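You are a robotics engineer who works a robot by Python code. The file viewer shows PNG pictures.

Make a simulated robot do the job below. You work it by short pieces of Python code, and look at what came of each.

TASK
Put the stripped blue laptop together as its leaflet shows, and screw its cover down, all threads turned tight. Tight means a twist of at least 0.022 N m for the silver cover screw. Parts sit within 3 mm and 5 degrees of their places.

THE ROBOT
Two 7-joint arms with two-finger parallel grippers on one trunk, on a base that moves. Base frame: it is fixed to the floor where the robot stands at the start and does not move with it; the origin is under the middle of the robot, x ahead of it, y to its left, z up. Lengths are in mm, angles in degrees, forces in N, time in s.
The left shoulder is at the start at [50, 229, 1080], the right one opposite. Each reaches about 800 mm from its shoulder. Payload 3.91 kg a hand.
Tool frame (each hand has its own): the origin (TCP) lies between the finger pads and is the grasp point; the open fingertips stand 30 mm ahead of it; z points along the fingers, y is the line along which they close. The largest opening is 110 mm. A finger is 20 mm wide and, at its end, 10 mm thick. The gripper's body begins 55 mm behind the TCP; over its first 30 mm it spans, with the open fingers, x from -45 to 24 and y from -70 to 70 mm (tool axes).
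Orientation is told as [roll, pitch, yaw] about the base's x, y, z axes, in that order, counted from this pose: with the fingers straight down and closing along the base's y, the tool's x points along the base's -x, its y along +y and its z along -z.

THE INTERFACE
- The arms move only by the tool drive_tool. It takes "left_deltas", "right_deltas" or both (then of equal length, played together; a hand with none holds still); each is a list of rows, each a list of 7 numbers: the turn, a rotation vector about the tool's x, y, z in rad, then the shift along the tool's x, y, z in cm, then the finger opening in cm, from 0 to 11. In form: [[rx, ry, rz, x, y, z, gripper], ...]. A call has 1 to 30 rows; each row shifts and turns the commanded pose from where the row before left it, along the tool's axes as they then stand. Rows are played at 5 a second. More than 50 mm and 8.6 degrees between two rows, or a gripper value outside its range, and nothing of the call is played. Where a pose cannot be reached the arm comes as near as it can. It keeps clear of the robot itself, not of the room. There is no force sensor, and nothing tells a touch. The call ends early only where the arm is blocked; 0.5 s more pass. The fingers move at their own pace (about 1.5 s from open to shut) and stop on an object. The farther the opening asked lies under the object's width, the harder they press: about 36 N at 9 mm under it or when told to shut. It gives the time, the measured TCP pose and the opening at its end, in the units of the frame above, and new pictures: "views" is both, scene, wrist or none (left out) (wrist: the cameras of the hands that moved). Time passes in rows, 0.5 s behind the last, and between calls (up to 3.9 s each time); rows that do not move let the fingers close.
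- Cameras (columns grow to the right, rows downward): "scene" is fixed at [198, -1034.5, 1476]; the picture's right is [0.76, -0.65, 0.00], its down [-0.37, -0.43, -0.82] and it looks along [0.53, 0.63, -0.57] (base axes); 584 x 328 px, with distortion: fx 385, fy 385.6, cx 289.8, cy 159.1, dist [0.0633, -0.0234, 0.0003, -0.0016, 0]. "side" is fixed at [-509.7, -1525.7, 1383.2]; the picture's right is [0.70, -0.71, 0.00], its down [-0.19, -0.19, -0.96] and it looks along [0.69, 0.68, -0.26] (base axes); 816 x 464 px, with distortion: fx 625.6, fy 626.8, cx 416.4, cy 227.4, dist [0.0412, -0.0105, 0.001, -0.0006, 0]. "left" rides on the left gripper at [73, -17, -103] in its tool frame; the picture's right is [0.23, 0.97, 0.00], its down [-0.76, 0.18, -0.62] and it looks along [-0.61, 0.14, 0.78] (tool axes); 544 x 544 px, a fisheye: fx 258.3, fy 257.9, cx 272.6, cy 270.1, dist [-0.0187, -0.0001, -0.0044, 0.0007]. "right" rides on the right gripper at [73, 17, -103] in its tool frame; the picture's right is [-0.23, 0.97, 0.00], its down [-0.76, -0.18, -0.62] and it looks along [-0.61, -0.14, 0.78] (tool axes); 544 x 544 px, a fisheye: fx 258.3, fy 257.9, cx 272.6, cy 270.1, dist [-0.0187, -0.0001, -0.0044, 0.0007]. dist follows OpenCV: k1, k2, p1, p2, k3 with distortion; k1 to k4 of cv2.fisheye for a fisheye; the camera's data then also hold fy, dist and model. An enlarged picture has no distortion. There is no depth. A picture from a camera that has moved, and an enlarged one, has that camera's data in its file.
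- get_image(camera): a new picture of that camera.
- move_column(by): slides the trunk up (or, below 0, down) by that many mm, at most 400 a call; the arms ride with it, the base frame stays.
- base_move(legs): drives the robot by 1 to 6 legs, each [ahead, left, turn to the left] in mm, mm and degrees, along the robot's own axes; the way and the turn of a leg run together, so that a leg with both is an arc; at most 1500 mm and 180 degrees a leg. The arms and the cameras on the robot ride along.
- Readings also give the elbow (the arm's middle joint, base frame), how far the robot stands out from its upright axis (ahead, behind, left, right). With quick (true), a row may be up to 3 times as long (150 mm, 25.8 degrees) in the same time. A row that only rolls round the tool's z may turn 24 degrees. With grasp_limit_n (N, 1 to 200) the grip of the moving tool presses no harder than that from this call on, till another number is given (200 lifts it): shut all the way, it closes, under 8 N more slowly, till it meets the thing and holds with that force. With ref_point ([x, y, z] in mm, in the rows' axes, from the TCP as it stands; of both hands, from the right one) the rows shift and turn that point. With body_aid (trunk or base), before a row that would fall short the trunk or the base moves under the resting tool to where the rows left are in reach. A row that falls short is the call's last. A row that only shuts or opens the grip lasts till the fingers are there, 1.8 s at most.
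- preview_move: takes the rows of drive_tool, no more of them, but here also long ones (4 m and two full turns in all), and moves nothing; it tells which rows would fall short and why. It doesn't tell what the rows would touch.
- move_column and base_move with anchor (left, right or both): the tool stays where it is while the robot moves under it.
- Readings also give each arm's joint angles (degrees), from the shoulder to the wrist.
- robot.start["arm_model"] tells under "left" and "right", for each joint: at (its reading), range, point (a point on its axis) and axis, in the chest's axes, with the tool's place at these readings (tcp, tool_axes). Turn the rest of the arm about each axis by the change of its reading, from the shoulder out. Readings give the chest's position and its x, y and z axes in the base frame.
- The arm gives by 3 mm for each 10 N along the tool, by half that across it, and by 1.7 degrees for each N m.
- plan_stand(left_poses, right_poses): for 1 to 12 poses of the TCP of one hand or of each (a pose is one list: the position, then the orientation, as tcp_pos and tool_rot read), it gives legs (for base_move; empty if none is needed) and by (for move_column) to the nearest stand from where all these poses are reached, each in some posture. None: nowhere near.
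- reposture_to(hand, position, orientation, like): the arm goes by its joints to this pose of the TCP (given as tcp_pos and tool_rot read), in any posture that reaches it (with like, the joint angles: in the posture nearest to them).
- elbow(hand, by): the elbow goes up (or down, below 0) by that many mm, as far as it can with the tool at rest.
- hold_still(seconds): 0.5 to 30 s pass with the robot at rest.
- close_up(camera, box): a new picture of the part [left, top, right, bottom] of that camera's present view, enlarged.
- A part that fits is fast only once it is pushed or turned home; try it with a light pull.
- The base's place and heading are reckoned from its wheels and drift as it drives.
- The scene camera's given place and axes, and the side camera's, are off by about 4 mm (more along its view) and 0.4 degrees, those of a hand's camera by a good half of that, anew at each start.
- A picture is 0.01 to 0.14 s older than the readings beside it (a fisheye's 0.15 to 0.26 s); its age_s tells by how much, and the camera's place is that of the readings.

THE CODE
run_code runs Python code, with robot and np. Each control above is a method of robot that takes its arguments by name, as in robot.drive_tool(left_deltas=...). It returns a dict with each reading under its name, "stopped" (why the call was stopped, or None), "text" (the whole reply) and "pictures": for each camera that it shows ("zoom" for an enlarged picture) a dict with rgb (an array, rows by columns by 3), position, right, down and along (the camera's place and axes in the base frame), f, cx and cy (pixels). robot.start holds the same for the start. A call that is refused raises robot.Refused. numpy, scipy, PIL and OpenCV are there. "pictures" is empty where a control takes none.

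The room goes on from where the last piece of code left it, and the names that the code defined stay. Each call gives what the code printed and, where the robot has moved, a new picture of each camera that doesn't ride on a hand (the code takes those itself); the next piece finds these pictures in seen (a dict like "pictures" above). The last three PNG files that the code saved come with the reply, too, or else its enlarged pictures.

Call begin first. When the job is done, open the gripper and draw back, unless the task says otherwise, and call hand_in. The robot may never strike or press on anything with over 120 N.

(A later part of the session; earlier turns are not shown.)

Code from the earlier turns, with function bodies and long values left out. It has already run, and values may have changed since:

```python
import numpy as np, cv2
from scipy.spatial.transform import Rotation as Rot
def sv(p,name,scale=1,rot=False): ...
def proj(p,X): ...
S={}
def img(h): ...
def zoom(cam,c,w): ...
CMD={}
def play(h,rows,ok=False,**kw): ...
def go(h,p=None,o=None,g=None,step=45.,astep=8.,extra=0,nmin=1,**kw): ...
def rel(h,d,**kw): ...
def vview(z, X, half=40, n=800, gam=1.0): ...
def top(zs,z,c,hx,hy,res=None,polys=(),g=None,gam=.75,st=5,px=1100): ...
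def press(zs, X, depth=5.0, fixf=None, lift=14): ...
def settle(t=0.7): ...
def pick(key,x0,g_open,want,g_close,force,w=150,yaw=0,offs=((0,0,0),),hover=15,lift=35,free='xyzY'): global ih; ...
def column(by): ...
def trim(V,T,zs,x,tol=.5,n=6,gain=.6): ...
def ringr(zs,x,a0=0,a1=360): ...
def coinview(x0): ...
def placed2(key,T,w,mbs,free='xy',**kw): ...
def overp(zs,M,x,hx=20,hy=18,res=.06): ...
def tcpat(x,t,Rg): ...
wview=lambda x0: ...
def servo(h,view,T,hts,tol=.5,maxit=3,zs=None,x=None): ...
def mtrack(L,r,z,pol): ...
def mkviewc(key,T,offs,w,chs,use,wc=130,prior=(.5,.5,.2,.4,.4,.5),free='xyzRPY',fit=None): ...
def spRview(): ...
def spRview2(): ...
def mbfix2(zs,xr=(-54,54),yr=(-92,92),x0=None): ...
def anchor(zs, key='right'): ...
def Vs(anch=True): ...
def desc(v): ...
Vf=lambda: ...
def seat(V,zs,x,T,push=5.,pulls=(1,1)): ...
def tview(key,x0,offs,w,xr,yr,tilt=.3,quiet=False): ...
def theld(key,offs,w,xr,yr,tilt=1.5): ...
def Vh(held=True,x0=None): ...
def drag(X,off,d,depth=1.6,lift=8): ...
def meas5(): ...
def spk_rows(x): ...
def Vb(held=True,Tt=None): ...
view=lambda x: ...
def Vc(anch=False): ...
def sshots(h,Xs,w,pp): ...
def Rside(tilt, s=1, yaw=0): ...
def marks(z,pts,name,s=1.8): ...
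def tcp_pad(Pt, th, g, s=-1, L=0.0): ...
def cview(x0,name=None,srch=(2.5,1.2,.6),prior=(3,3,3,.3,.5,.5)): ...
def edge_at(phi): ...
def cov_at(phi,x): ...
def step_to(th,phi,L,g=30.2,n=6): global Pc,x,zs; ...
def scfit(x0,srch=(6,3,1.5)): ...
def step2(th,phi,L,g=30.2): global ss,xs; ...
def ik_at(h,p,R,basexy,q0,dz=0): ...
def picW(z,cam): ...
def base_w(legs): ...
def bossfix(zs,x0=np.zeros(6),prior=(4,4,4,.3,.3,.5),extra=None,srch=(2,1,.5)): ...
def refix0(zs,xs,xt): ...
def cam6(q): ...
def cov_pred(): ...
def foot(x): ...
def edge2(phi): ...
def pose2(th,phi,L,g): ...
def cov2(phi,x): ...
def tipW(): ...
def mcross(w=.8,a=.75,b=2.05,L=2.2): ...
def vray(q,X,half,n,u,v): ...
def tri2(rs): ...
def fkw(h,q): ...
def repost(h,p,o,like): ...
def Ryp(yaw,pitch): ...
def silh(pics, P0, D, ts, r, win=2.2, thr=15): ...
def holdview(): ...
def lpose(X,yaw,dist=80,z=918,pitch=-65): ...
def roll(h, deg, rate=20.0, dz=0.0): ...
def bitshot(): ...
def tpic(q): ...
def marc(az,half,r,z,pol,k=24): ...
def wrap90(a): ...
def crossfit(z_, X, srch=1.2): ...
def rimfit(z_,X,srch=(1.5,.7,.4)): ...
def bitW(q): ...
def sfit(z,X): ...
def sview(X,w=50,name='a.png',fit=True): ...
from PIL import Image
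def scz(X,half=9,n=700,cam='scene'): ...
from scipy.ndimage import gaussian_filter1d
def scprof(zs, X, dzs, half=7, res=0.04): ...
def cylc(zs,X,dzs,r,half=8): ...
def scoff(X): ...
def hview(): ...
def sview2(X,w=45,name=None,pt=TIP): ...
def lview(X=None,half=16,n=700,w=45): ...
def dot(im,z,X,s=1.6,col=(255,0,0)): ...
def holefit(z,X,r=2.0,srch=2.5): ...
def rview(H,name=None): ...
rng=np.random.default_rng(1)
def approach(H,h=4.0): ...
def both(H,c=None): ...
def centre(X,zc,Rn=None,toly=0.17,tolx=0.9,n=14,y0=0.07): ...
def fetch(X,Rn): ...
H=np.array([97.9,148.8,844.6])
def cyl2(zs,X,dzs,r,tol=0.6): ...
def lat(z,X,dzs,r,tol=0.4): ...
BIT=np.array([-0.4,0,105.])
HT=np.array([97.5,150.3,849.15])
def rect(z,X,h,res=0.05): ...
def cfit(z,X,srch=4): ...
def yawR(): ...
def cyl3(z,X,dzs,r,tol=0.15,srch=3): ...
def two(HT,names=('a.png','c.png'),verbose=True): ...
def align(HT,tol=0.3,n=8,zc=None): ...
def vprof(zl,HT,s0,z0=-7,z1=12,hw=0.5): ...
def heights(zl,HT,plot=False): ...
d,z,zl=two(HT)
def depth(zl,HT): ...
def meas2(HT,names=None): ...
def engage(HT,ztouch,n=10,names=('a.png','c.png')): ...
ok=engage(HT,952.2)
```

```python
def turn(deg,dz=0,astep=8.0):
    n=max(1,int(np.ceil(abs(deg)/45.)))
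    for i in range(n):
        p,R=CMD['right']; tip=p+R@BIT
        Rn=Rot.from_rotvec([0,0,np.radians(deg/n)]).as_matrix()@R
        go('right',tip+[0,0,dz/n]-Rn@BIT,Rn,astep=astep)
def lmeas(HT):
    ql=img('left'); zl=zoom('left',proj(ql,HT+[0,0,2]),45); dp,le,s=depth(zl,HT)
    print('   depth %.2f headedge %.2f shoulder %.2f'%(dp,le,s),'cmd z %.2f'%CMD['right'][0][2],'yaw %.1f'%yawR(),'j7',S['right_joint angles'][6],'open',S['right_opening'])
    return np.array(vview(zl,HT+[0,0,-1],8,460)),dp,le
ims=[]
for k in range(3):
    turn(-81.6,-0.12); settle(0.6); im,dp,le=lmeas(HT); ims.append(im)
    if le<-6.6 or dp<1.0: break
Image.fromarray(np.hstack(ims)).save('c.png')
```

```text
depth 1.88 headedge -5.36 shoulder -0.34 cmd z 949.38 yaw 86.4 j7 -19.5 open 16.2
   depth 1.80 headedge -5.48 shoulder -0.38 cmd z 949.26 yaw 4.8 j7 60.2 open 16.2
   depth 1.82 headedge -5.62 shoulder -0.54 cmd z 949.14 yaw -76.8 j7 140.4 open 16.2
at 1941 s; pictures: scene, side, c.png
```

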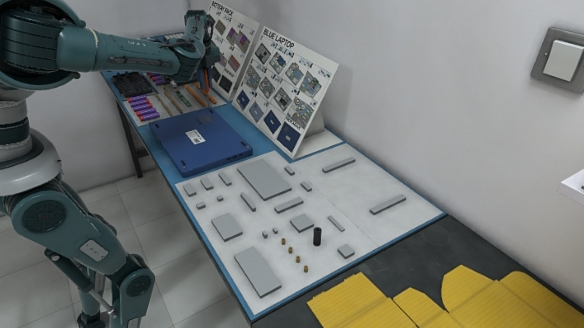

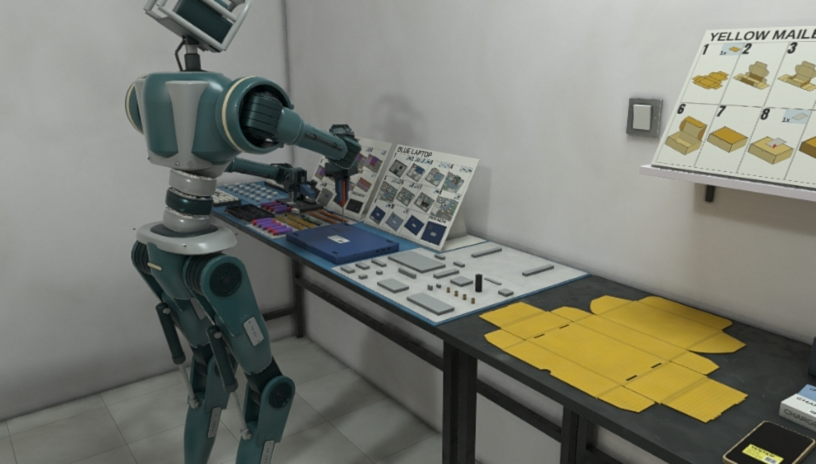

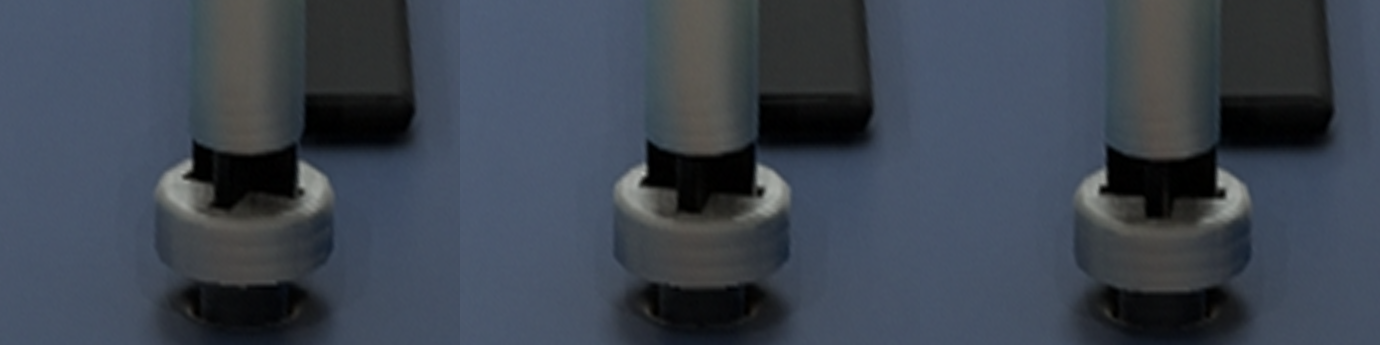

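```python
class SC_: pass
def newscrew(HT,tip_xy,ztouch,yaw0,le0):
    s=SC_(); s.HT=np.array(HT,float); s.xy=np.array(tip_xy,float); s.zt=ztouch; s.yaw0=yaw0; s.le0=le0; s.turned=0.; return s
def tipcmd(): p,R=CMD['right']; return p+R@BIT
def gotip(xy,z,**kw):
    R=CMD['right'][1]; o=R@BIT; go('right',np.r_[np.array(xy)-o[:2],z],**kw)
def wr(a): return (a+45)%90-45
def sunk(s): return s.turned/360*0.5
def reengage(s,unload=3.0,lifted=False):
    if not lifted:
        turn(unload); rel('right',(0,0,4.5),step=1.5); rel('right',(0,0,10),step=5)
    y=yawR(); j7=S['right_joint angles'][6]
    dy=(s.yaw0-y)%360
    if j7-dy<-165: dy-=360
    roll('right',dy,rate=20); gotip(s.xy,s.zt-sunk(s)+13); settle(0.7)
    HTn=s.HT-[0,0,sunk(s)]
    q=img('right'); z=zoom('right',proj(q,HTn),45); c,an,mx=cfit(z,HTn)
    da=wr(an+22.5+BOFF-yawR())
    if S['right_joint angles'][6]-da<-160: da-=90
    print(' cross angle %.1f q %.0f -> yaw change %.1f'%(an,mx,da),'screw-bit',(c-bitW(z)).round(2))
    if abs(da)>0.5: turn(da)
    zt=s.zt-sunk(s)
    for i in range(3):
        gotip(s.xy,zt+1.3+0.3*i,step=4); settle(0.7)
        d,z,zl=two(HTn,names=None,verbose=False); est=tipcmd()[:2]+d
        print('   pre off',d.round(2))
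        big=np.hypot(*d)>1.0
        s.xy=s.xy+(0.85 if big else 0.4)*(est-s.xy)
        if not big: break
    gotip(s.xy,zt+0.8)
    ok=engage(HTn,zt)
    if not ok: raise Exception('not engaged')
    go('right',np.r_[CMD['right'][0][:2],zt-1.8-0.9],step=0.6); settle(0.6)
    d,dp,le=meas2(HTn)
    if dp<1.45: raise Exception('shallow')
def stroke(s,total,parts=3):
    ims=[]
    for k in range(parts):
        turn(-total/parts,-total/parts/720); settle(0.5); s.turned+=total/parts-(3 if k==0 else 0)
        im,dp,le=lmeas(s.HT-[0,0,sunk(s)]); ims.append(im)
        if dp<1.2: print('bit rising'); break
    print(' turned %.0f sunk %.2f'%(s.turned,sunk(s)))
    return ims
BOFF=0.
s4=newscrew(HT,(98.55,149.0),952.2,196,-5.28); s4.turned=242
ims=[]
for k in range(2):
    reengage(s4); ims+=stroke(s4,(yawR()%360)+77)[-1:]
Image.fromarray(np.hstack(ims)).save('c.png')
```

```text
cross angle -3.0 q 97 -> yaw change 3.5 screw-bit [ -0.76  -0.09 -12.93]
   pre off [-0.27 -0.02]
   off [-0.47  0.04] depth -0.00 headedge -5.26 cmd [ 98.82 149.13 950.96] yaw -160.5 open 16.2
   off [-0.49  0.06] depth 0.01 headedge -5.20 cmd [ 98.49 149.26 950.92] yaw -160.5 open 16.2
   off [-0.39  0.05] depth 0.00 headedge -5.24 cmd [ 98.02 149.41 950.87] yaw -160.5 open 16.2
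   off [ 0.23 -0.03] depth 1.58 headedge -5.34 cmd [ 97.71 149.52 950.65] yaw -160.5 open 16.2
   off [0.21 0.01] depth 1.84 headedge -5.28 cmd [ 97.71 149.52 949.16] yaw -160.5 open 16.2
   depth 1.76 headedge -5.32 shoulder -0.18 cmd z 949.04 yaw 107.3 j7 -40.3 open 16.2
   depth 1.82 headedge -5.30 shoulder -0.22 cmd z 948.91 yaw 15.2 j7 51.2 open 16.2
   depth 1.80 headedge -5.22 shoulder -0.12 cmd z 948.78 yaw -77.0 j7 140.8 open 16.2
 turned 516 sunk 0.72
 cross angle -4.5 q 97 -> yaw change 2.0 screw-bit [ -0.2    0.3  -13.84]
   pre off [0.16 0.77]
   off [-0.53  0.1 ] depth 0.00 headedge -5.32 cmd [ 98.89 149.42 950.58] yaw -162.0 open 16.2
   off [-0.53  0.1 ] depth 0.05 headedge -5.20 cmd [ 98.56 149.56 950.66] yaw -162.0 open 16.2
   off [ 0.17 -0.03] depth 1.50 headedge -5.24 cmd [ 98.04 149.73 950.3 ] yaw -162.0 open 16.2
   off [0.15 0.  ] depth 1.88 headedge -5.30 cmd [ 98.04 149.73 948.78] yaw -162.0 open 16.2
   depth 1.80 headedge -5.24 shoulder -0.14 cmd z 948.66 yaw 106.3 j7 -39.7 open 16.2
   depth 1.78 headedge -5.26 shoulder -0.14 cmd z 948.53 yaw 14.7 j7 51.4 open 16.2
   depth 1.78 headedge -5.36 shoulder -0.24 cmd z 948.40 yaw -77.0 j7 140.4 open 16.2
 turned 787 sunk 1.09
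at 2008 s; pictures: scene, side, c.png
```

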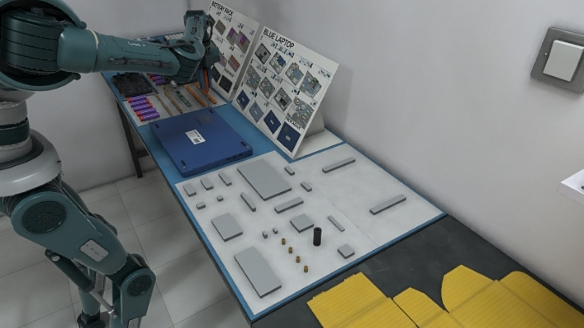

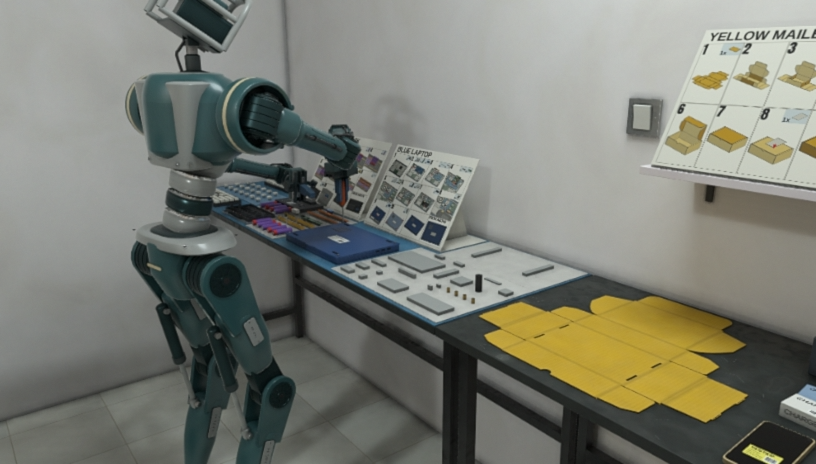

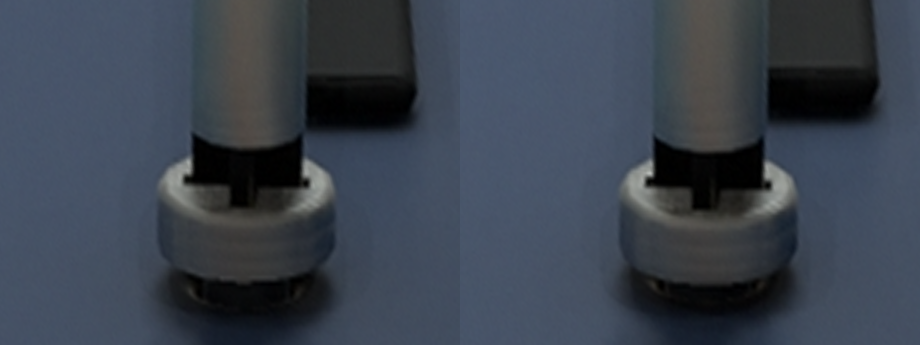

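```python
reengage(s4); ims=stroke(s4,(yawR()%360)+77)
Image.fromarray(np.hstack(ims)).save('c.png')
def apex(name=None):
    q=img('right'); p,R=q['tcp']; z=zoom('right',proj(q,p+R@[4,0,42]),45)
    I=z['rgb'].astype(float); m=(I[...,0]-I[...,2])/(I.sum(-1)+20)
    xs=np.arange(130,420); ys=[]
    for x in xs:
        col=gaussian_filter1d(m[:,x],1.0); k=np.argmax(col>0.12)
        ys.append(k-(col[k]-0.12)/(col[k]-col[k-1]) if k>0 else np.nan)
    ys=np.array(ys); k=np.nanargmin(gaussian_filter1d(np.nan_to_num(ys,nan=544),3)); x0=xs[k]
    L=(xs>x0-45)&(xs<x0-6); Rr=(xs>x0+6)&(xs<x0+45)
    a=np.polyfit(xs[L],ys[L],1); b=np.polyfit(xs[Rr],ys[Rr],1); xa=(b[1]-a[1])/(a[0]-b[0])
    if name: sv(z['rgb'],name)
    return np.array([xa,np.polyval(a,xa),np.degrees(np.arctan(a[0])+np.arctan(b[0]))/2])
print(apex('a.png'))
```

```text
cross angle -6.0 q 83 -> yaw change 0.5 screw-bit [ -0.62  -0.22 -13.58]
   pre off [-0.61 -0.26]
   off [-0.87 -0.18] depth 0.02 headedge -5.28 cmd [ 98.64 149.31 950.21] yaw -164.0 open 16.2
   off [0.25 0.04] depth 1.20 headedge -5.32 cmd [ 97.82 149.27 950.32] yaw -164.0 open 16.2
   off [ 0.29 -0.07] depth 1.90 headedge -5.26 cmd [ 97.82 149.27 948.41] yaw -164.0 open 16.2
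   depth 1.82 headedge -5.26 shoulder -0.18 cmd z 948.28 yaw 105.0 j7 -38.1 open 16.2
   depth 1.80 headedge -5.28 shoulder -0.18 cmd z 948.15 yaw 14.0 j7 51.2 open 16.2
   depth 1.78 headedge -5.32 shoulder -0.20 cmd z 948.03 yaw -77.0 j7 140.3 open 16.2
 turned 1058 sunk 1.47
[303.291 255.383   9.196]
at 2039 s; pictures: scene, side, c.png, a.png
```

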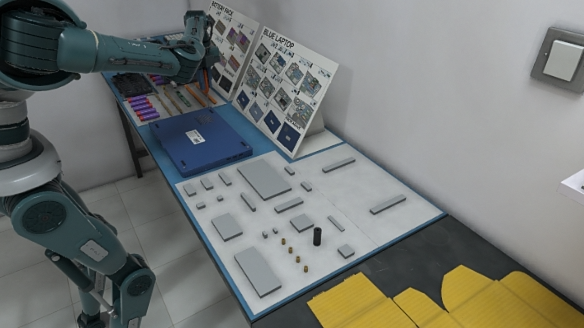

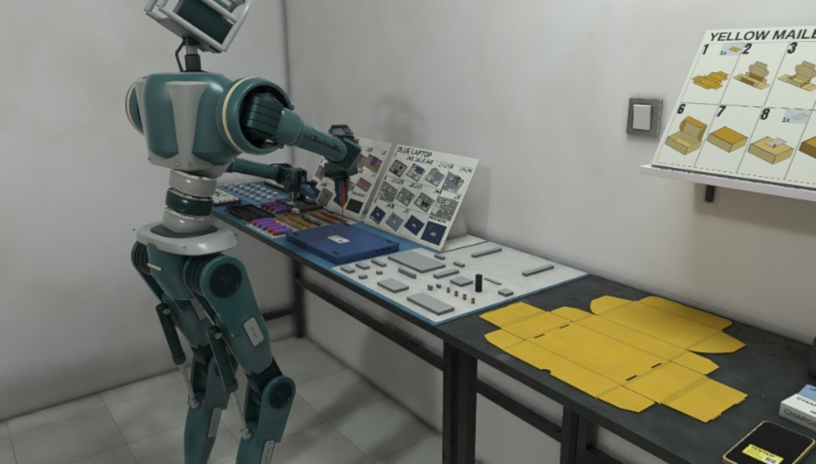

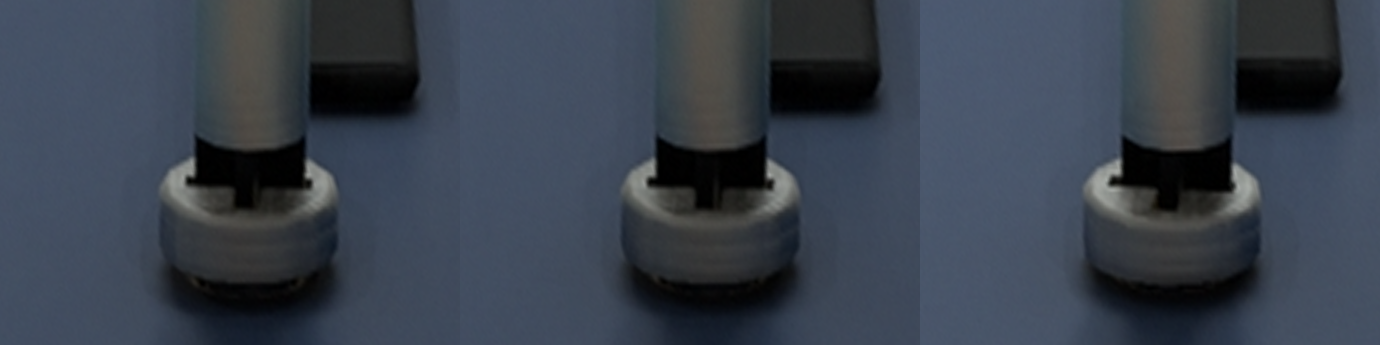

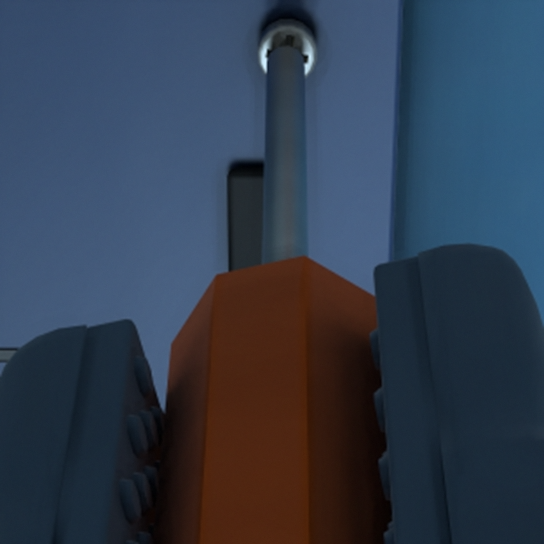

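```python
def setforce(n):
    play('right',[[0,0,0,0,0,0,0]]*2,grasp_limit_n=n); settle(0.5)
def fine(s,step=20,thr=4.0,jmax=150,first=True,a0=None):
    a0=apex() if a0 is None else a0; print(' apex0',a0.round(1))
    while S['right_joint angles'][6]+step<jmax:
        turn(-step,-step/720); settle(0.5); s.turned+=step-(3 if first else 0); first=False
        a=apex(); ql=img('left'); zl=zoom('left',proj(ql,s.HT+[0,0,1]),45); dp,le,sh=depth(zl,s.HT-[0,0,sunk(s)])
        print('   turned %.0f apex'%s.turned,(a-a0).round(1),'open',S['right_opening'],'shoulder %.2f edge %.2f'%(sh,le),'j7',S['right_joint angles'][6])
        if abs(a[0]-a0[0])>thr: return True,a0
    return False,a0
reengage(s4); a15=apex(); setforce(5); print(a15,apex(),S['right_opening'])
r,a0=fine(s4,22.5); print(r)
im,dp,le=lmeas(s4.HT-[0,0,sunk(s4)]); Image.fromarray(im).save('c.png'); apex('a.png')
```

```text
cross angle -6.5 q 95 -> yaw change -0.0 screw-bit [ -1.1  -0.1 -15.4]
   pre off [ 0.27 -0.28]
   off [0.76 0.55] depth -0.21 headedge -5.22 cmd [ 98.75 149.19 949.83] yaw -164.0 open 16.2
   off [ 0.13 -0.18] depth 0.12 headedge -5.28 cmd [ 99.47 149.63 949.6 ] yaw -164.0 open 16.2
   off [ 0.13 -0.18] depth 0.10 headedge -5.30 cmd [ 99.42 149.52 949.86] yaw -164.0 open 16.2
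   off [-0.47  0.24] depth 0.17 headedge -5.30 cmd [ 99.63 149.31 949.56] yaw -164.0 open 16.2
   off [-0.43  0.34] depth 0.11 headedge -5.36 cmd [ 99.29 149.6  950.01] yaw -164.0 open 16.2
   off [-0.39  0.3 ] depth 0.12 headedge -5.34 cmd [ 98.85 149.87 949.97] yaw -164.0 open 16.2
   off [ 0.31 -0.01] depth 0.38 headedge -5.24 cmd [ 98.51 150.13 949.45] yaw -164.0 open 16.2
   off [ 0.03 -0.27] depth 0.28 headedge -5.32 cmd [ 98.81 150.25 949.93] yaw -164.0 open 16.2
   off [-0.07 -0.02] depth 1.24 headedge -5.42 cmd [ 98.95 150.09 949.58] yaw -164.0 open 16.2
   off [ 0.11 -0.12] depth 1.94 headedge -5.34 cmd [ 98.95 150.09 948.03] yaw -164.0 open 16.2
[303.883 255.37    9.106] [306.097 256.063   8.875] 16.7
 apex0 [306.2 256.1   8.9]
   turned 1077 apex [-0.8 -2.3  0.1] open 16.7 shoulder -0.38 edge -5.32 j7 -107.2
   turned 1100 apex [-2.6 -4.1  0. ] open 16.8 shoulder -0.32 edge -5.30 j7 -84.2
   turned 1122 apex [-2.1 -5.  -0.1] open 16.9 shoulder -0.30 edge -5.34 j7 -62.3
   turned 1144 apex [-5.7 -9.6 -0.1] open 16.5 shoulder -0.32 edge -5.38 j7 -39.8
True
   depth 1.86 headedge -5.36 shoulder -0.32 cmd z 947.91 yaw 106.0 j7 -39.8 open 16.5
at 2069 s; pictures: scene, side, c.png, a.png
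```

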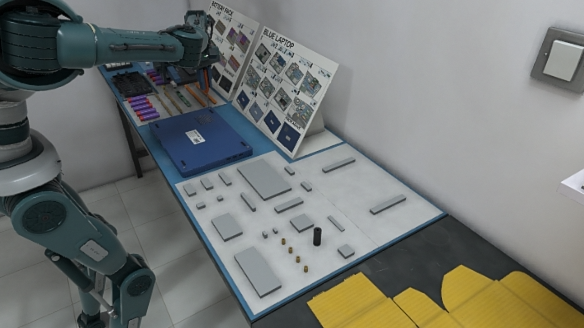

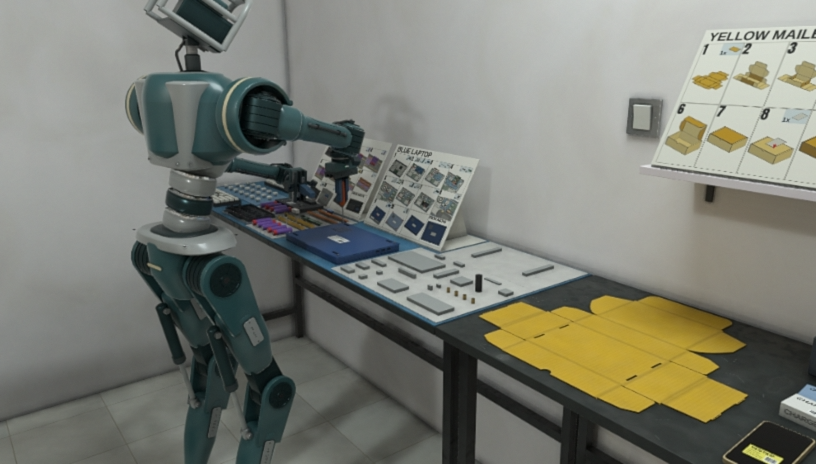

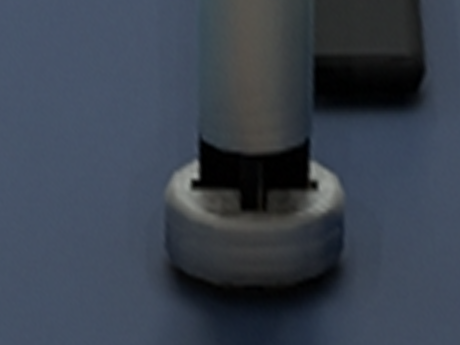

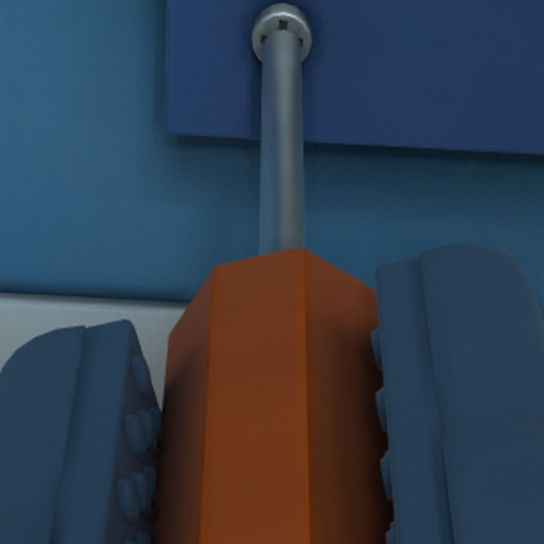

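```python
print(s4.xy,tipcmd())
BIT=np.array([0,0,105.])
gotip(s4.xy,CMD['right'][0][2],step=0.5); settle(0.6); print(apex())
def fine(s,step=20,thr=2.5,jmax=150,first=True,a0=None):
    a0=apex() if a0 is None else a0; print(' apex0',a0.round(1))
    while S['right_joint angles'][6]+step<jmax:
        turn(-step,-step/720); settle(0.5); s.turned+=step-(3 if first else 0); first=False
        a=apex(); ql=img('left'); zl=zoom('left',proj(ql,s.HT+[0,0,1]),45); dp,le,sh=depth(zl,s.HT-[0,0,sunk(s)])
        print('   turned %.0f apex'%s.turned,(a-a0).round(1),'open',S['right_opening'],'shoulder %.2f edge %.2f'%(sh,le),'j7',S['right_joint angles'][6])
        if abs(a[2]-a0[2])>thr or dp<1.2: return True,a0
    return False,a0
r,a0=fine(s4,20,first=False,a0=a15); print(r)
im,dp,le=lmeas(s4.HT-[0,0,sunk(s4)]); Image.fromarray(im).save('c.png'); apex('a.png')
```

```text
[ 98.367 149.084] [ 98.568 149.977 842.906]
[300.153 246.449   8.779]
 apex0 [303.9 255.4   9.1]
   turned 1164 apex [-4.5 -8.6 -0.4] open 16.5 shoulder -0.34 edge -5.38 j7 -19.9
   turned 1184 apex [-3.2 -3.2 -0.9] open 16.6 shoulder -0.20 edge -5.34 j7 -0.4
   turned 1204 apex [-3.6 -2.5 -1. ] open 16.6 shoulder -0.26 edge -5.38 j7 19.5
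   turned 1224 apex [-3.2 -2.5 -0.8] open 16.6 shoulder -0.22 edge -5.36 j7 39.1
   turned 1244 apex [-3.  -2.3 -0.6] open 16.6 shoulder -0.24 edge -5.36 j7 59.0
   turned 1264 apex [-3.2 -2.3 -0.6] open 16.6 shoulder -0.22 edge -5.32 j7 78.7
   turned 1284 apex [-3.3 -2.5 -0.6] open 16.6 shoulder -0.22 edge -5.34 j7 98.1
   turned 1304 apex [-3.2 -2.7 -0.6] open 16.6 shoulder -0.26 edge -5.36 j7 117.5
   turned 1324 apex [-2.9 -2.3 -0.2] open 16.6 shoulder -0.04 edge -5.40 j7 137.4
False
   depth 1.54 headedge -5.40 shoulder -0.04 cmd z 947.66 yaw -74.0 j7 137.4 open 16.6
at 2088 s; pictures: scene, side, c.png, a.png
```

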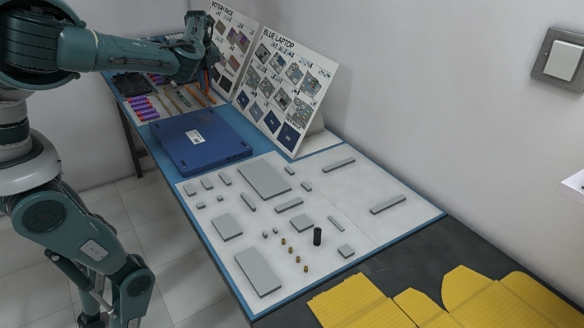

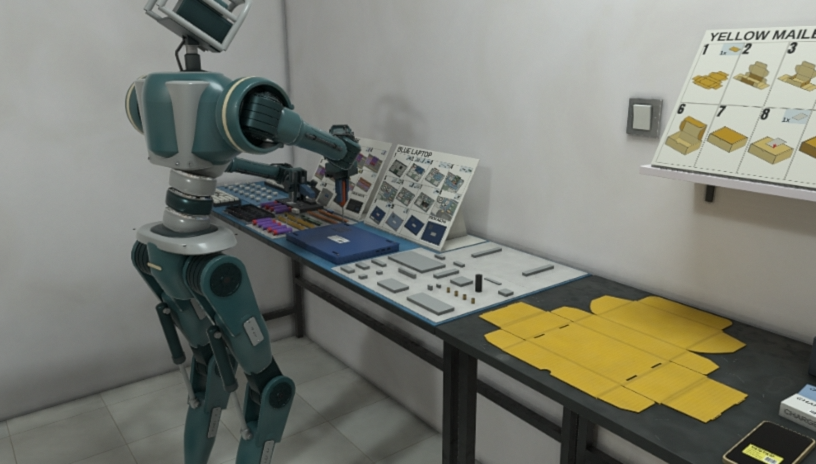

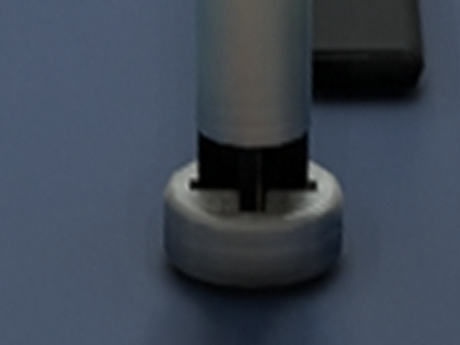

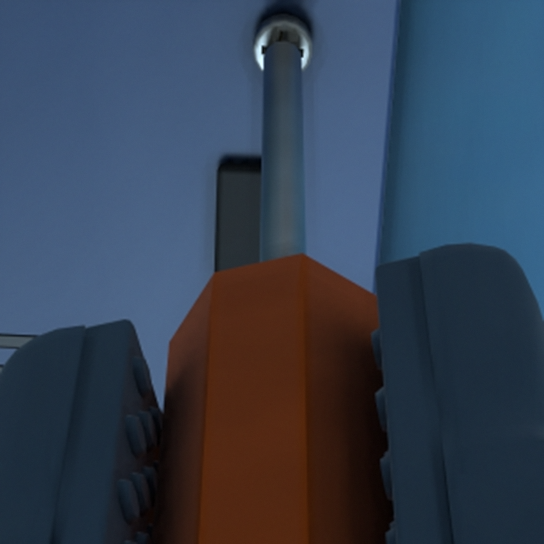

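```python
setforce(15)
s4.zt-=0.2
reengage(s4); gotip(0.7*s4.xy+0.3*tipcmd()[:2],CMD['right'][0][2]-0.1,step=0.5); a15=apex(); setforce(5)
r,a0=fine(s4,15,a0=a15); print(r)
im,dp,le=lmeas(s4.HT-[0,0,sunk(s4)]); Image.fromarray(im).save('c.png'); apex('a.png')
```

```text
cross angle 0.5 q 91 -> yaw change 7.0 screw-bit [  0.38   0.23 -13.63]
   pre off [0.28 0.81]
   off [1.15 0.36] depth 0.14 headedge -5.24 cmd [ 98.48 149.41 949.26] yaw -157.0 open 16.3
   off [-0.35  0.33] depth 0.11 headedge -5.36 cmd [ 99.36 149.61 949.36] yaw -157.0 open 16.3
   off [ 0.31 -0.48] depth -0.02 headedge -5.32 cmd [ 98.95 149.97 948.96] yaw -157.0 open 16.3
   off [0.23 0.25] depth 0.49 headedge -5.34 cmd [ 99.16 149.53 949.28] yaw -157.0 open 16.3
   off [0.27 0.24] depth 0.51 headedge -5.32 cmd [ 99.25 149.7  948.86] yaw -157.0 open 16.3
   off [-0.09 -0.03] depth 0.75 headedge -5.34 cmd [ 99.39 149.87 948.92] yaw -157.0 open 16.3
   off [-0.03  0.  ] depth 1.26 headedge -5.42 cmd [ 99.39 149.87 947.46] yaw -157.0 open 16.3
Traceback (most recent call last):
  File "code294", line 3, in <module>
    reengage(s4); gotip(0.7*s4.xy+0.3*tipcmd()[:2],CMD['right'][0][2]-0.1,step=0.5); a15=apex(); setforce(5)
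    ~~~~~~~~^^^^
  File "code290", line 35, in reengage
    if dp<1.45: raise Exception('shallow')
                ^^^^^^^^^^^^^^^^^^^^^^^^^^
Exception: shallow
at 2109 s; pictures: scene, side, 4880_zoom.png, 4884_zoom.png, 4886_zoom.png
```

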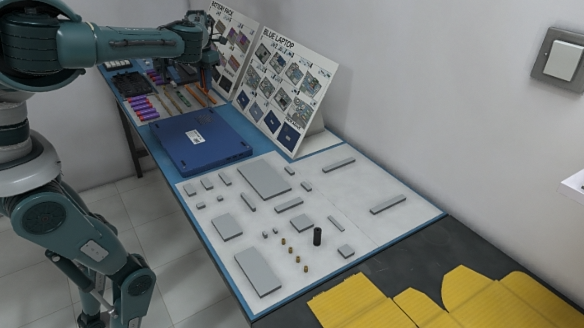

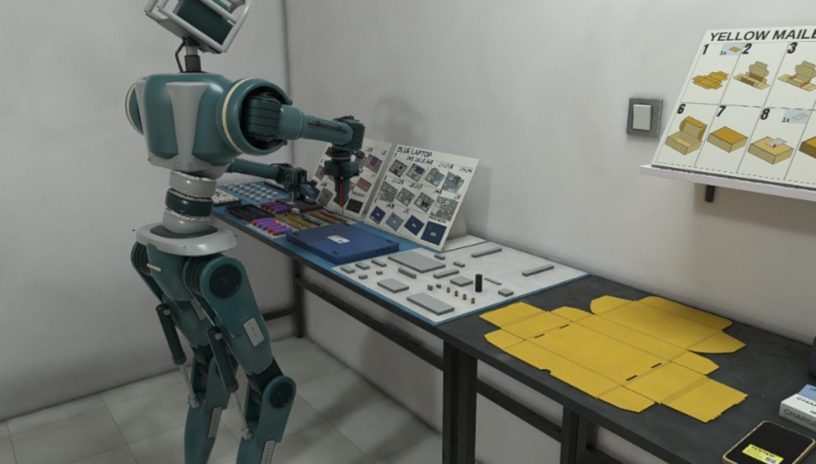

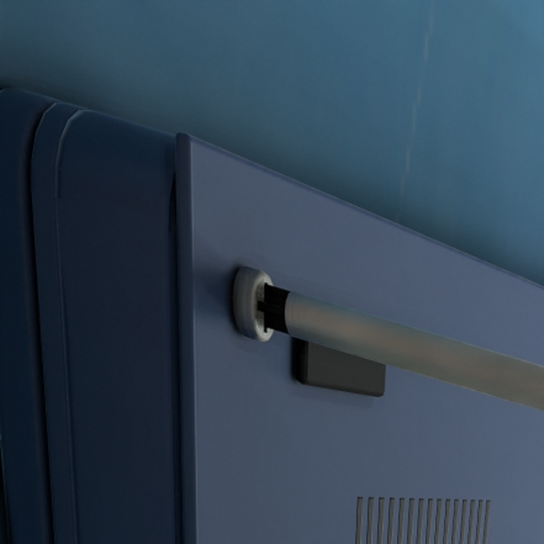

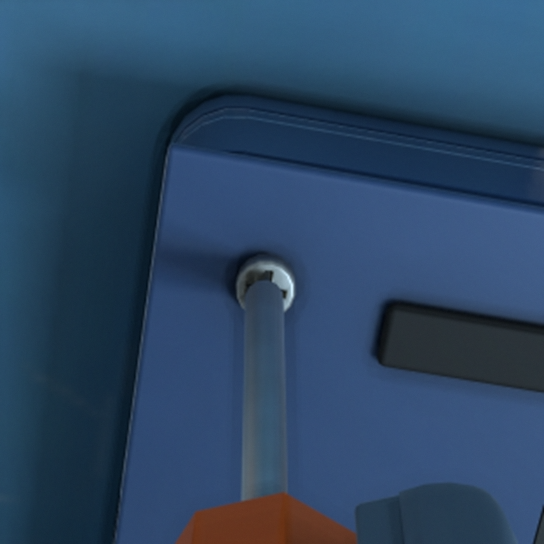

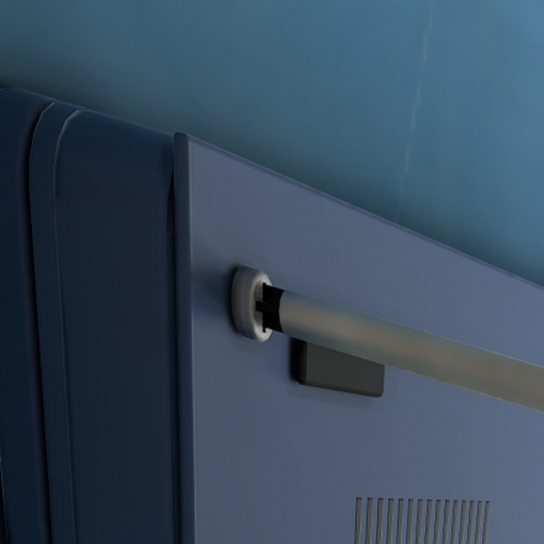

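```python
gotip(0.5*s4.xy+0.5*tipcmd()[:2],CMD['right'][0][2]-0.3,step=0.5); turn(-2); settle(0.6)
d,dp,le=meas2(s4.HT-[0,0,sunk(s4)],('a.png','c.png')); print(s4.xy,apex())
```

```text
off [0.01 0.05] depth 1.88 headedge -5.46 cmd [ 98.94 149.64 947.16] yaw -159.0 open 16.3
[ 98.478 149.408] [302.32  253.139   8.86 ]
at 2111 s; pictures: scene, side, a.png, c.png
```

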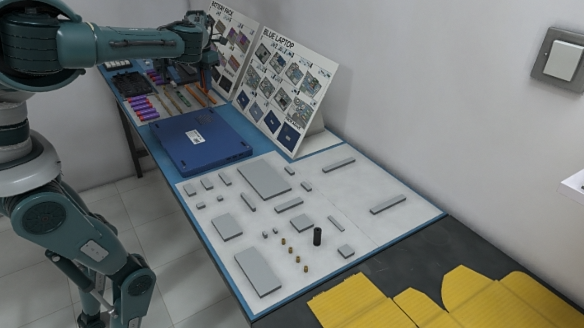

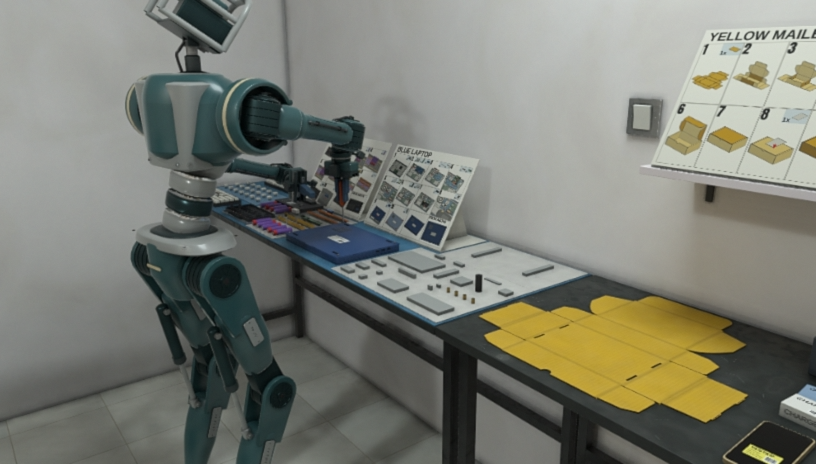

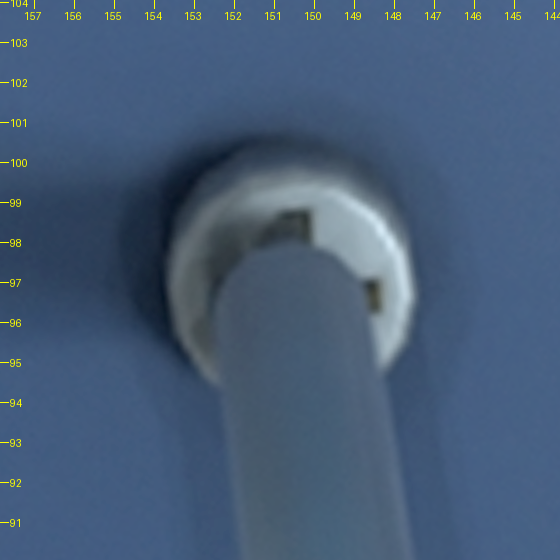

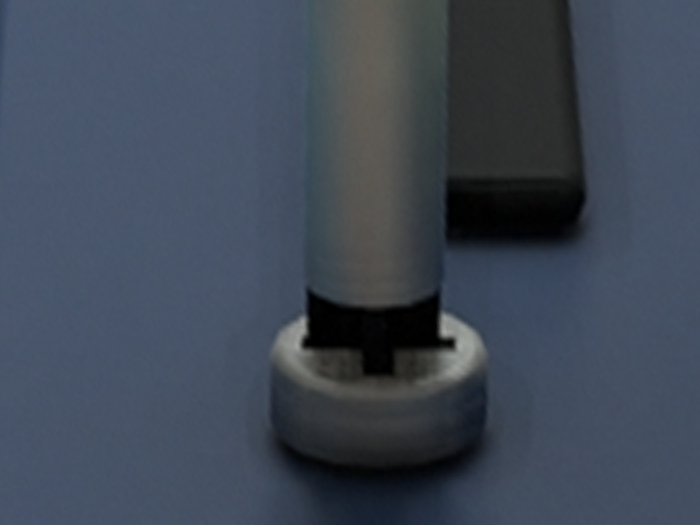

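```python
a15=apex(); setforce(5)
r,a0=fine(s4,15,a0=a15); print(r)
im,dp,le=lmeas(s4.HT-[0,0,sunk(s4)]); Image.fromarray(im).save('c.png'); apex('a.png')
```

```text
apex0 [302.6 253.2   8.9]
   turned 1336 apex [ 1.1  2.  -0.2] open 16.5 shoulder -0.42 edge -5.40 j7 -118.8
   turned 1352 apex [1.7 0.1 0.2] open 16.6 shoulder -0.38 edge -5.42 j7 -104.3
   turned 1366 apex [1.8 0.2 0.6] open 16.4 shoulder -0.36 edge -5.38 j7 -89.1
   turned 1382 apex [ 1.   0.1 -0.2] open 16.4 shoulder -0.30 edge nan j7 -74.5
   turned 1396 apex [ 0.1 -3.3  0.1] open 16.4 shoulder -0.32 edge -5.38 j7 -58.9
   turned 1412 apex [-1.4 -3.3 -0.2] open 16.4 shoulder -0.32 edge -5.38 j7 -44.3
   turned 1426 apex [-1.6 -2.4 -0.5] open 16.4 shoulder -0.28 edge nan j7 -29.4
   turned 1442 apex [-3.1 -4.  -0.8] open 16.4 shoulder -0.32 edge nan j7 -14.7
   turned 1456 apex [-4.1 -3.7 -0.9] open 16.4 shoulder -0.32 edge nan j7 -0.1
   turned 1472 apex [-29.7 -13.  -11.7] open 17.4 shoulder -0.28 edge -5.36 j7 15.0
True
   depth nan headedge nan shoulder -0.32 cmd z 946.95 yaw 51.0 j7 15.0 open 17.4
at 2131 s; pictures: scene, side, c.png, a.png
```

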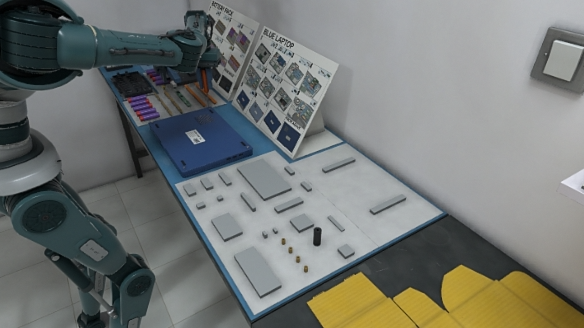

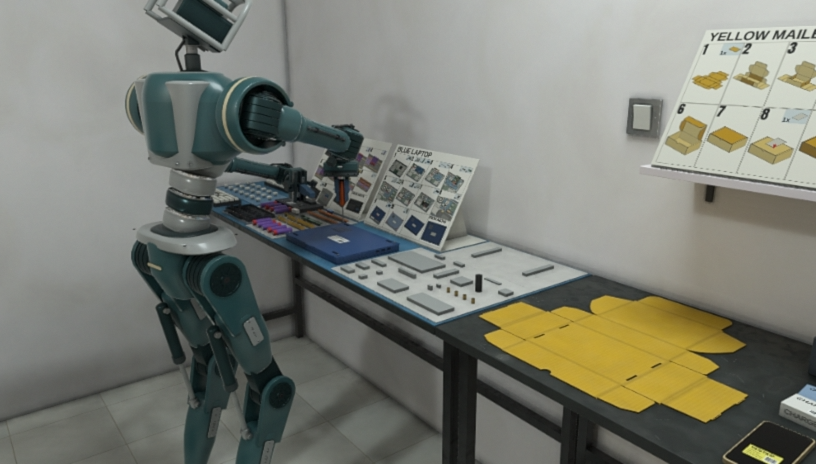

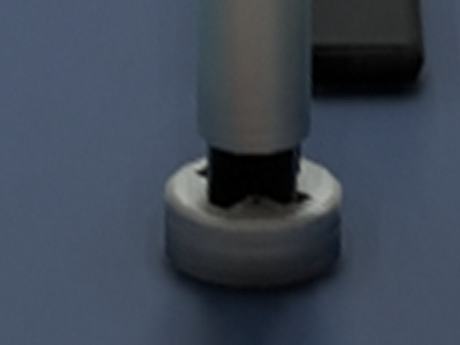

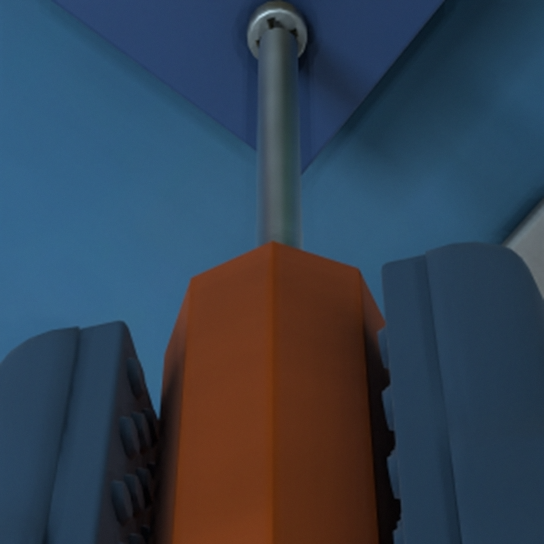

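```python
ims=[]
for k in range(4):
    turn(-8); settle(0.5); a=apex('a.png'); im,dp,le=lmeas(s4.HT-[0,0,sunk(s4)]); ims.append(im); print(a.round(1))
Image.fromarray(np.vstack([np.hstack(ims[:2]),np.hstack(ims[2:])])).save('c.png')
```

```text
depth nan headedge nan shoulder -0.26 cmd z 946.95 yaw 43.0 j7 22.5 open 18.0
[245.8 235.  -15.1]
   depth nan headedge nan shoulder -0.22 cmd z 946.95 yaw 35.0 j7 31.0 open 17.3
[316.1 243.7  18.6]
   depth nan headedge nan shoulder -0.26 cmd z 946.95 yaw 27.0 j7 39.0 open 16.6
[297.7 241.4   9.2]
   depth nan headedge nan shoulder -0.26 cmd z 946.95 yaw 19.0 j7 46.6 open 16.7
[291.3 241.8   6.2]
at 2138 s; pictures: scene, side, a.png, c.png
```

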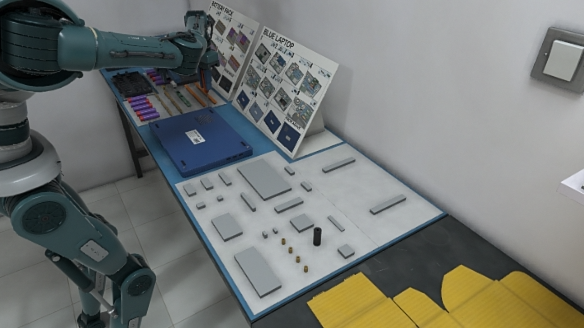

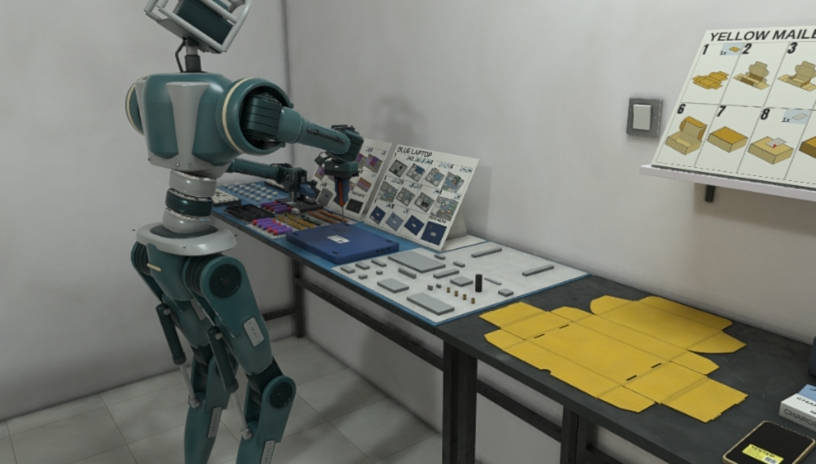

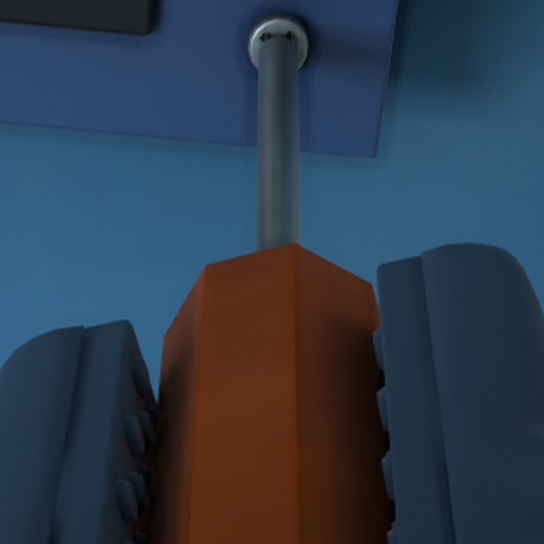

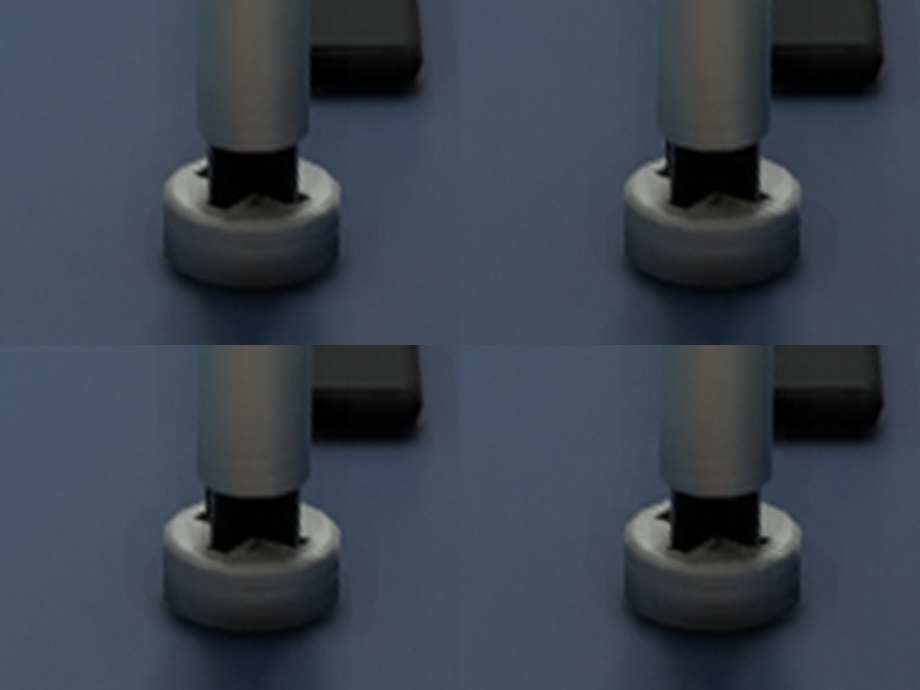

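```python
setforce(9); print(apex().round(1),S['right_opening'])
turn(-3); settle(0.6); a=apex(); print(a.round(1),S['right_opening'])
im1,dp,le=lmeas(s4.HT-[0,0,sunk(s4)])
tw=(8.9-a[2])/0.9; print('twist',tw)
turn(tw+1.5,astep=2); settle(0.6); print(apex().round(1),S['right_opening'])
im2,dp,le=lmeas(s4.HT-[0,0,sunk(s4)])
rel('right',(0,0,4.5),step=1); rel('right',(0,0,11),step=5); settle(0.6); setforce(15)
im3,dp,le=lmeas(s4.HT-[0,0,sunk(s4)]); print(apex('a.png').round(1))
Image.fromarray(np.hstack([im1,im2,im3])).save('c.png')
HTn=s4.HT-[0,0,2.03]; q=img('right'); z=zoom('right',proj(q,HTn),45); c,an,mx=cfit(z,HTn); print(c,an,mx,'yaw',yawR(),'blade',wr(yawR()-22.5+45))
```

```text
[291.5 241.9   6.2] 16.4
[292.  241.8   6.2] 16.4
   depth nan headedge nan shoulder -0.26 cmd z 946.95 yaw 16.0 j7 49.6 open 16.4
twist 3.0486354340040003
[292.1 241.4   6.1] 16.4
   depth nan headedge nan shoulder -0.28 cmd z 946.95 yaw 20.5 j7 45.1 open 16.4
   depth 2.40 headedge -0.60 shoulder 3.90 cmd z 962.45 yaw 20.5 j7 45.9 open 16.3
[nan nan nan]
[ 98.86 150.76 847.12] -35.5 88.64686584472656 yaw 20.548635434002655 blade 43.04863543400265
at 2146 s; pictures: scene, side, a.png, c.png
```

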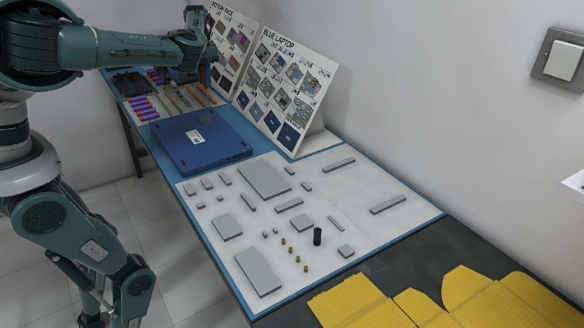

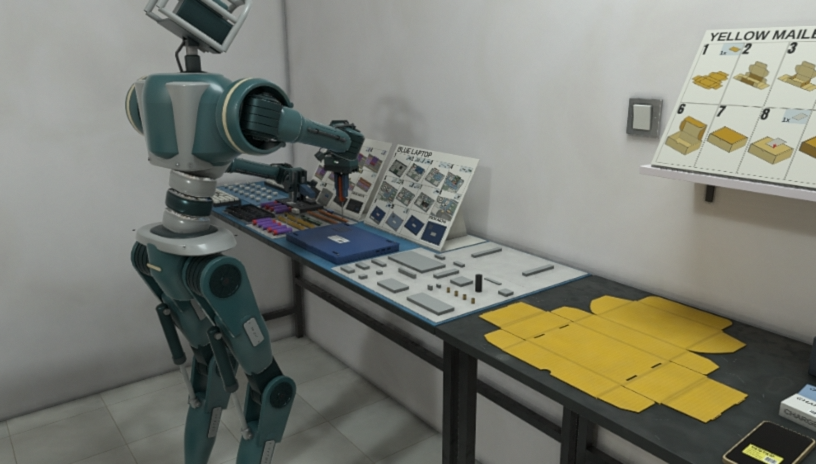

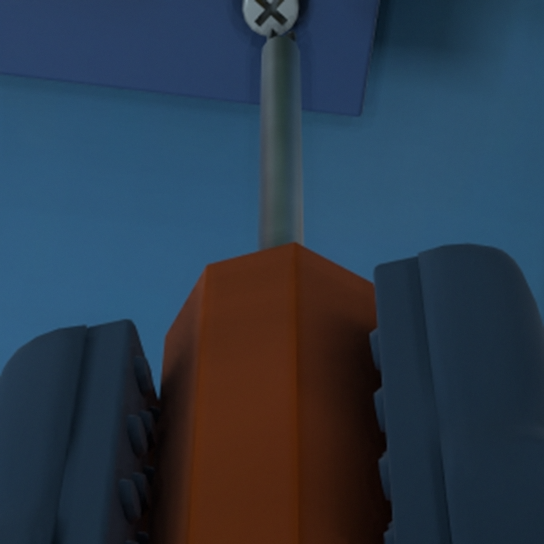

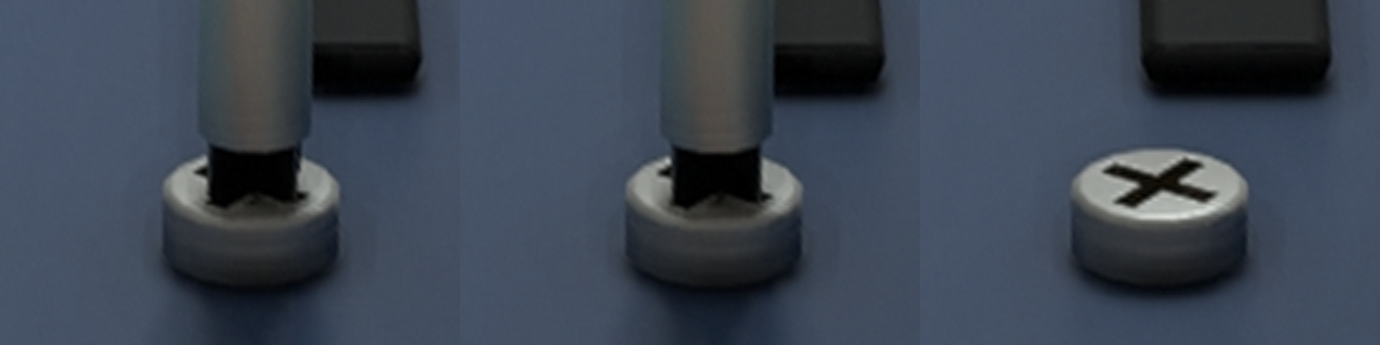

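```python
go('right',(H[0],H[1],1020),step=15)
turn(64-yawR()); settle(0.7)
ql=img('left'); X=tipcmd()+[0,0,3]; zl=zoom('left',proj(ql,X),45)
im=np.array(vview(zl,X,5,700)); im=np.clip((im/255.)**0.5*255*1.1,0,255).astype(np.uint8); Image.fromarray(im).save('c.png')
v=X-zl['position']; print(yawR(),np.degrees(np.arctan2(v[1],v[0])),apex('a.png'))
q=img('right'); z=zoom('right',proj(q,bitW(q)),45); b=bitW(z); sv(top([z],b[2]+1,b[:2],5,5,px=600,st=1),'b.png'); print(b)
```

```text
64.00000000000068 -90.44921840690073 [293.644 241.215   6.349]
[ 95.347 151.437 917.831]
at 2151 s; pictures: scene, side, c.png, a.png, b.png
```

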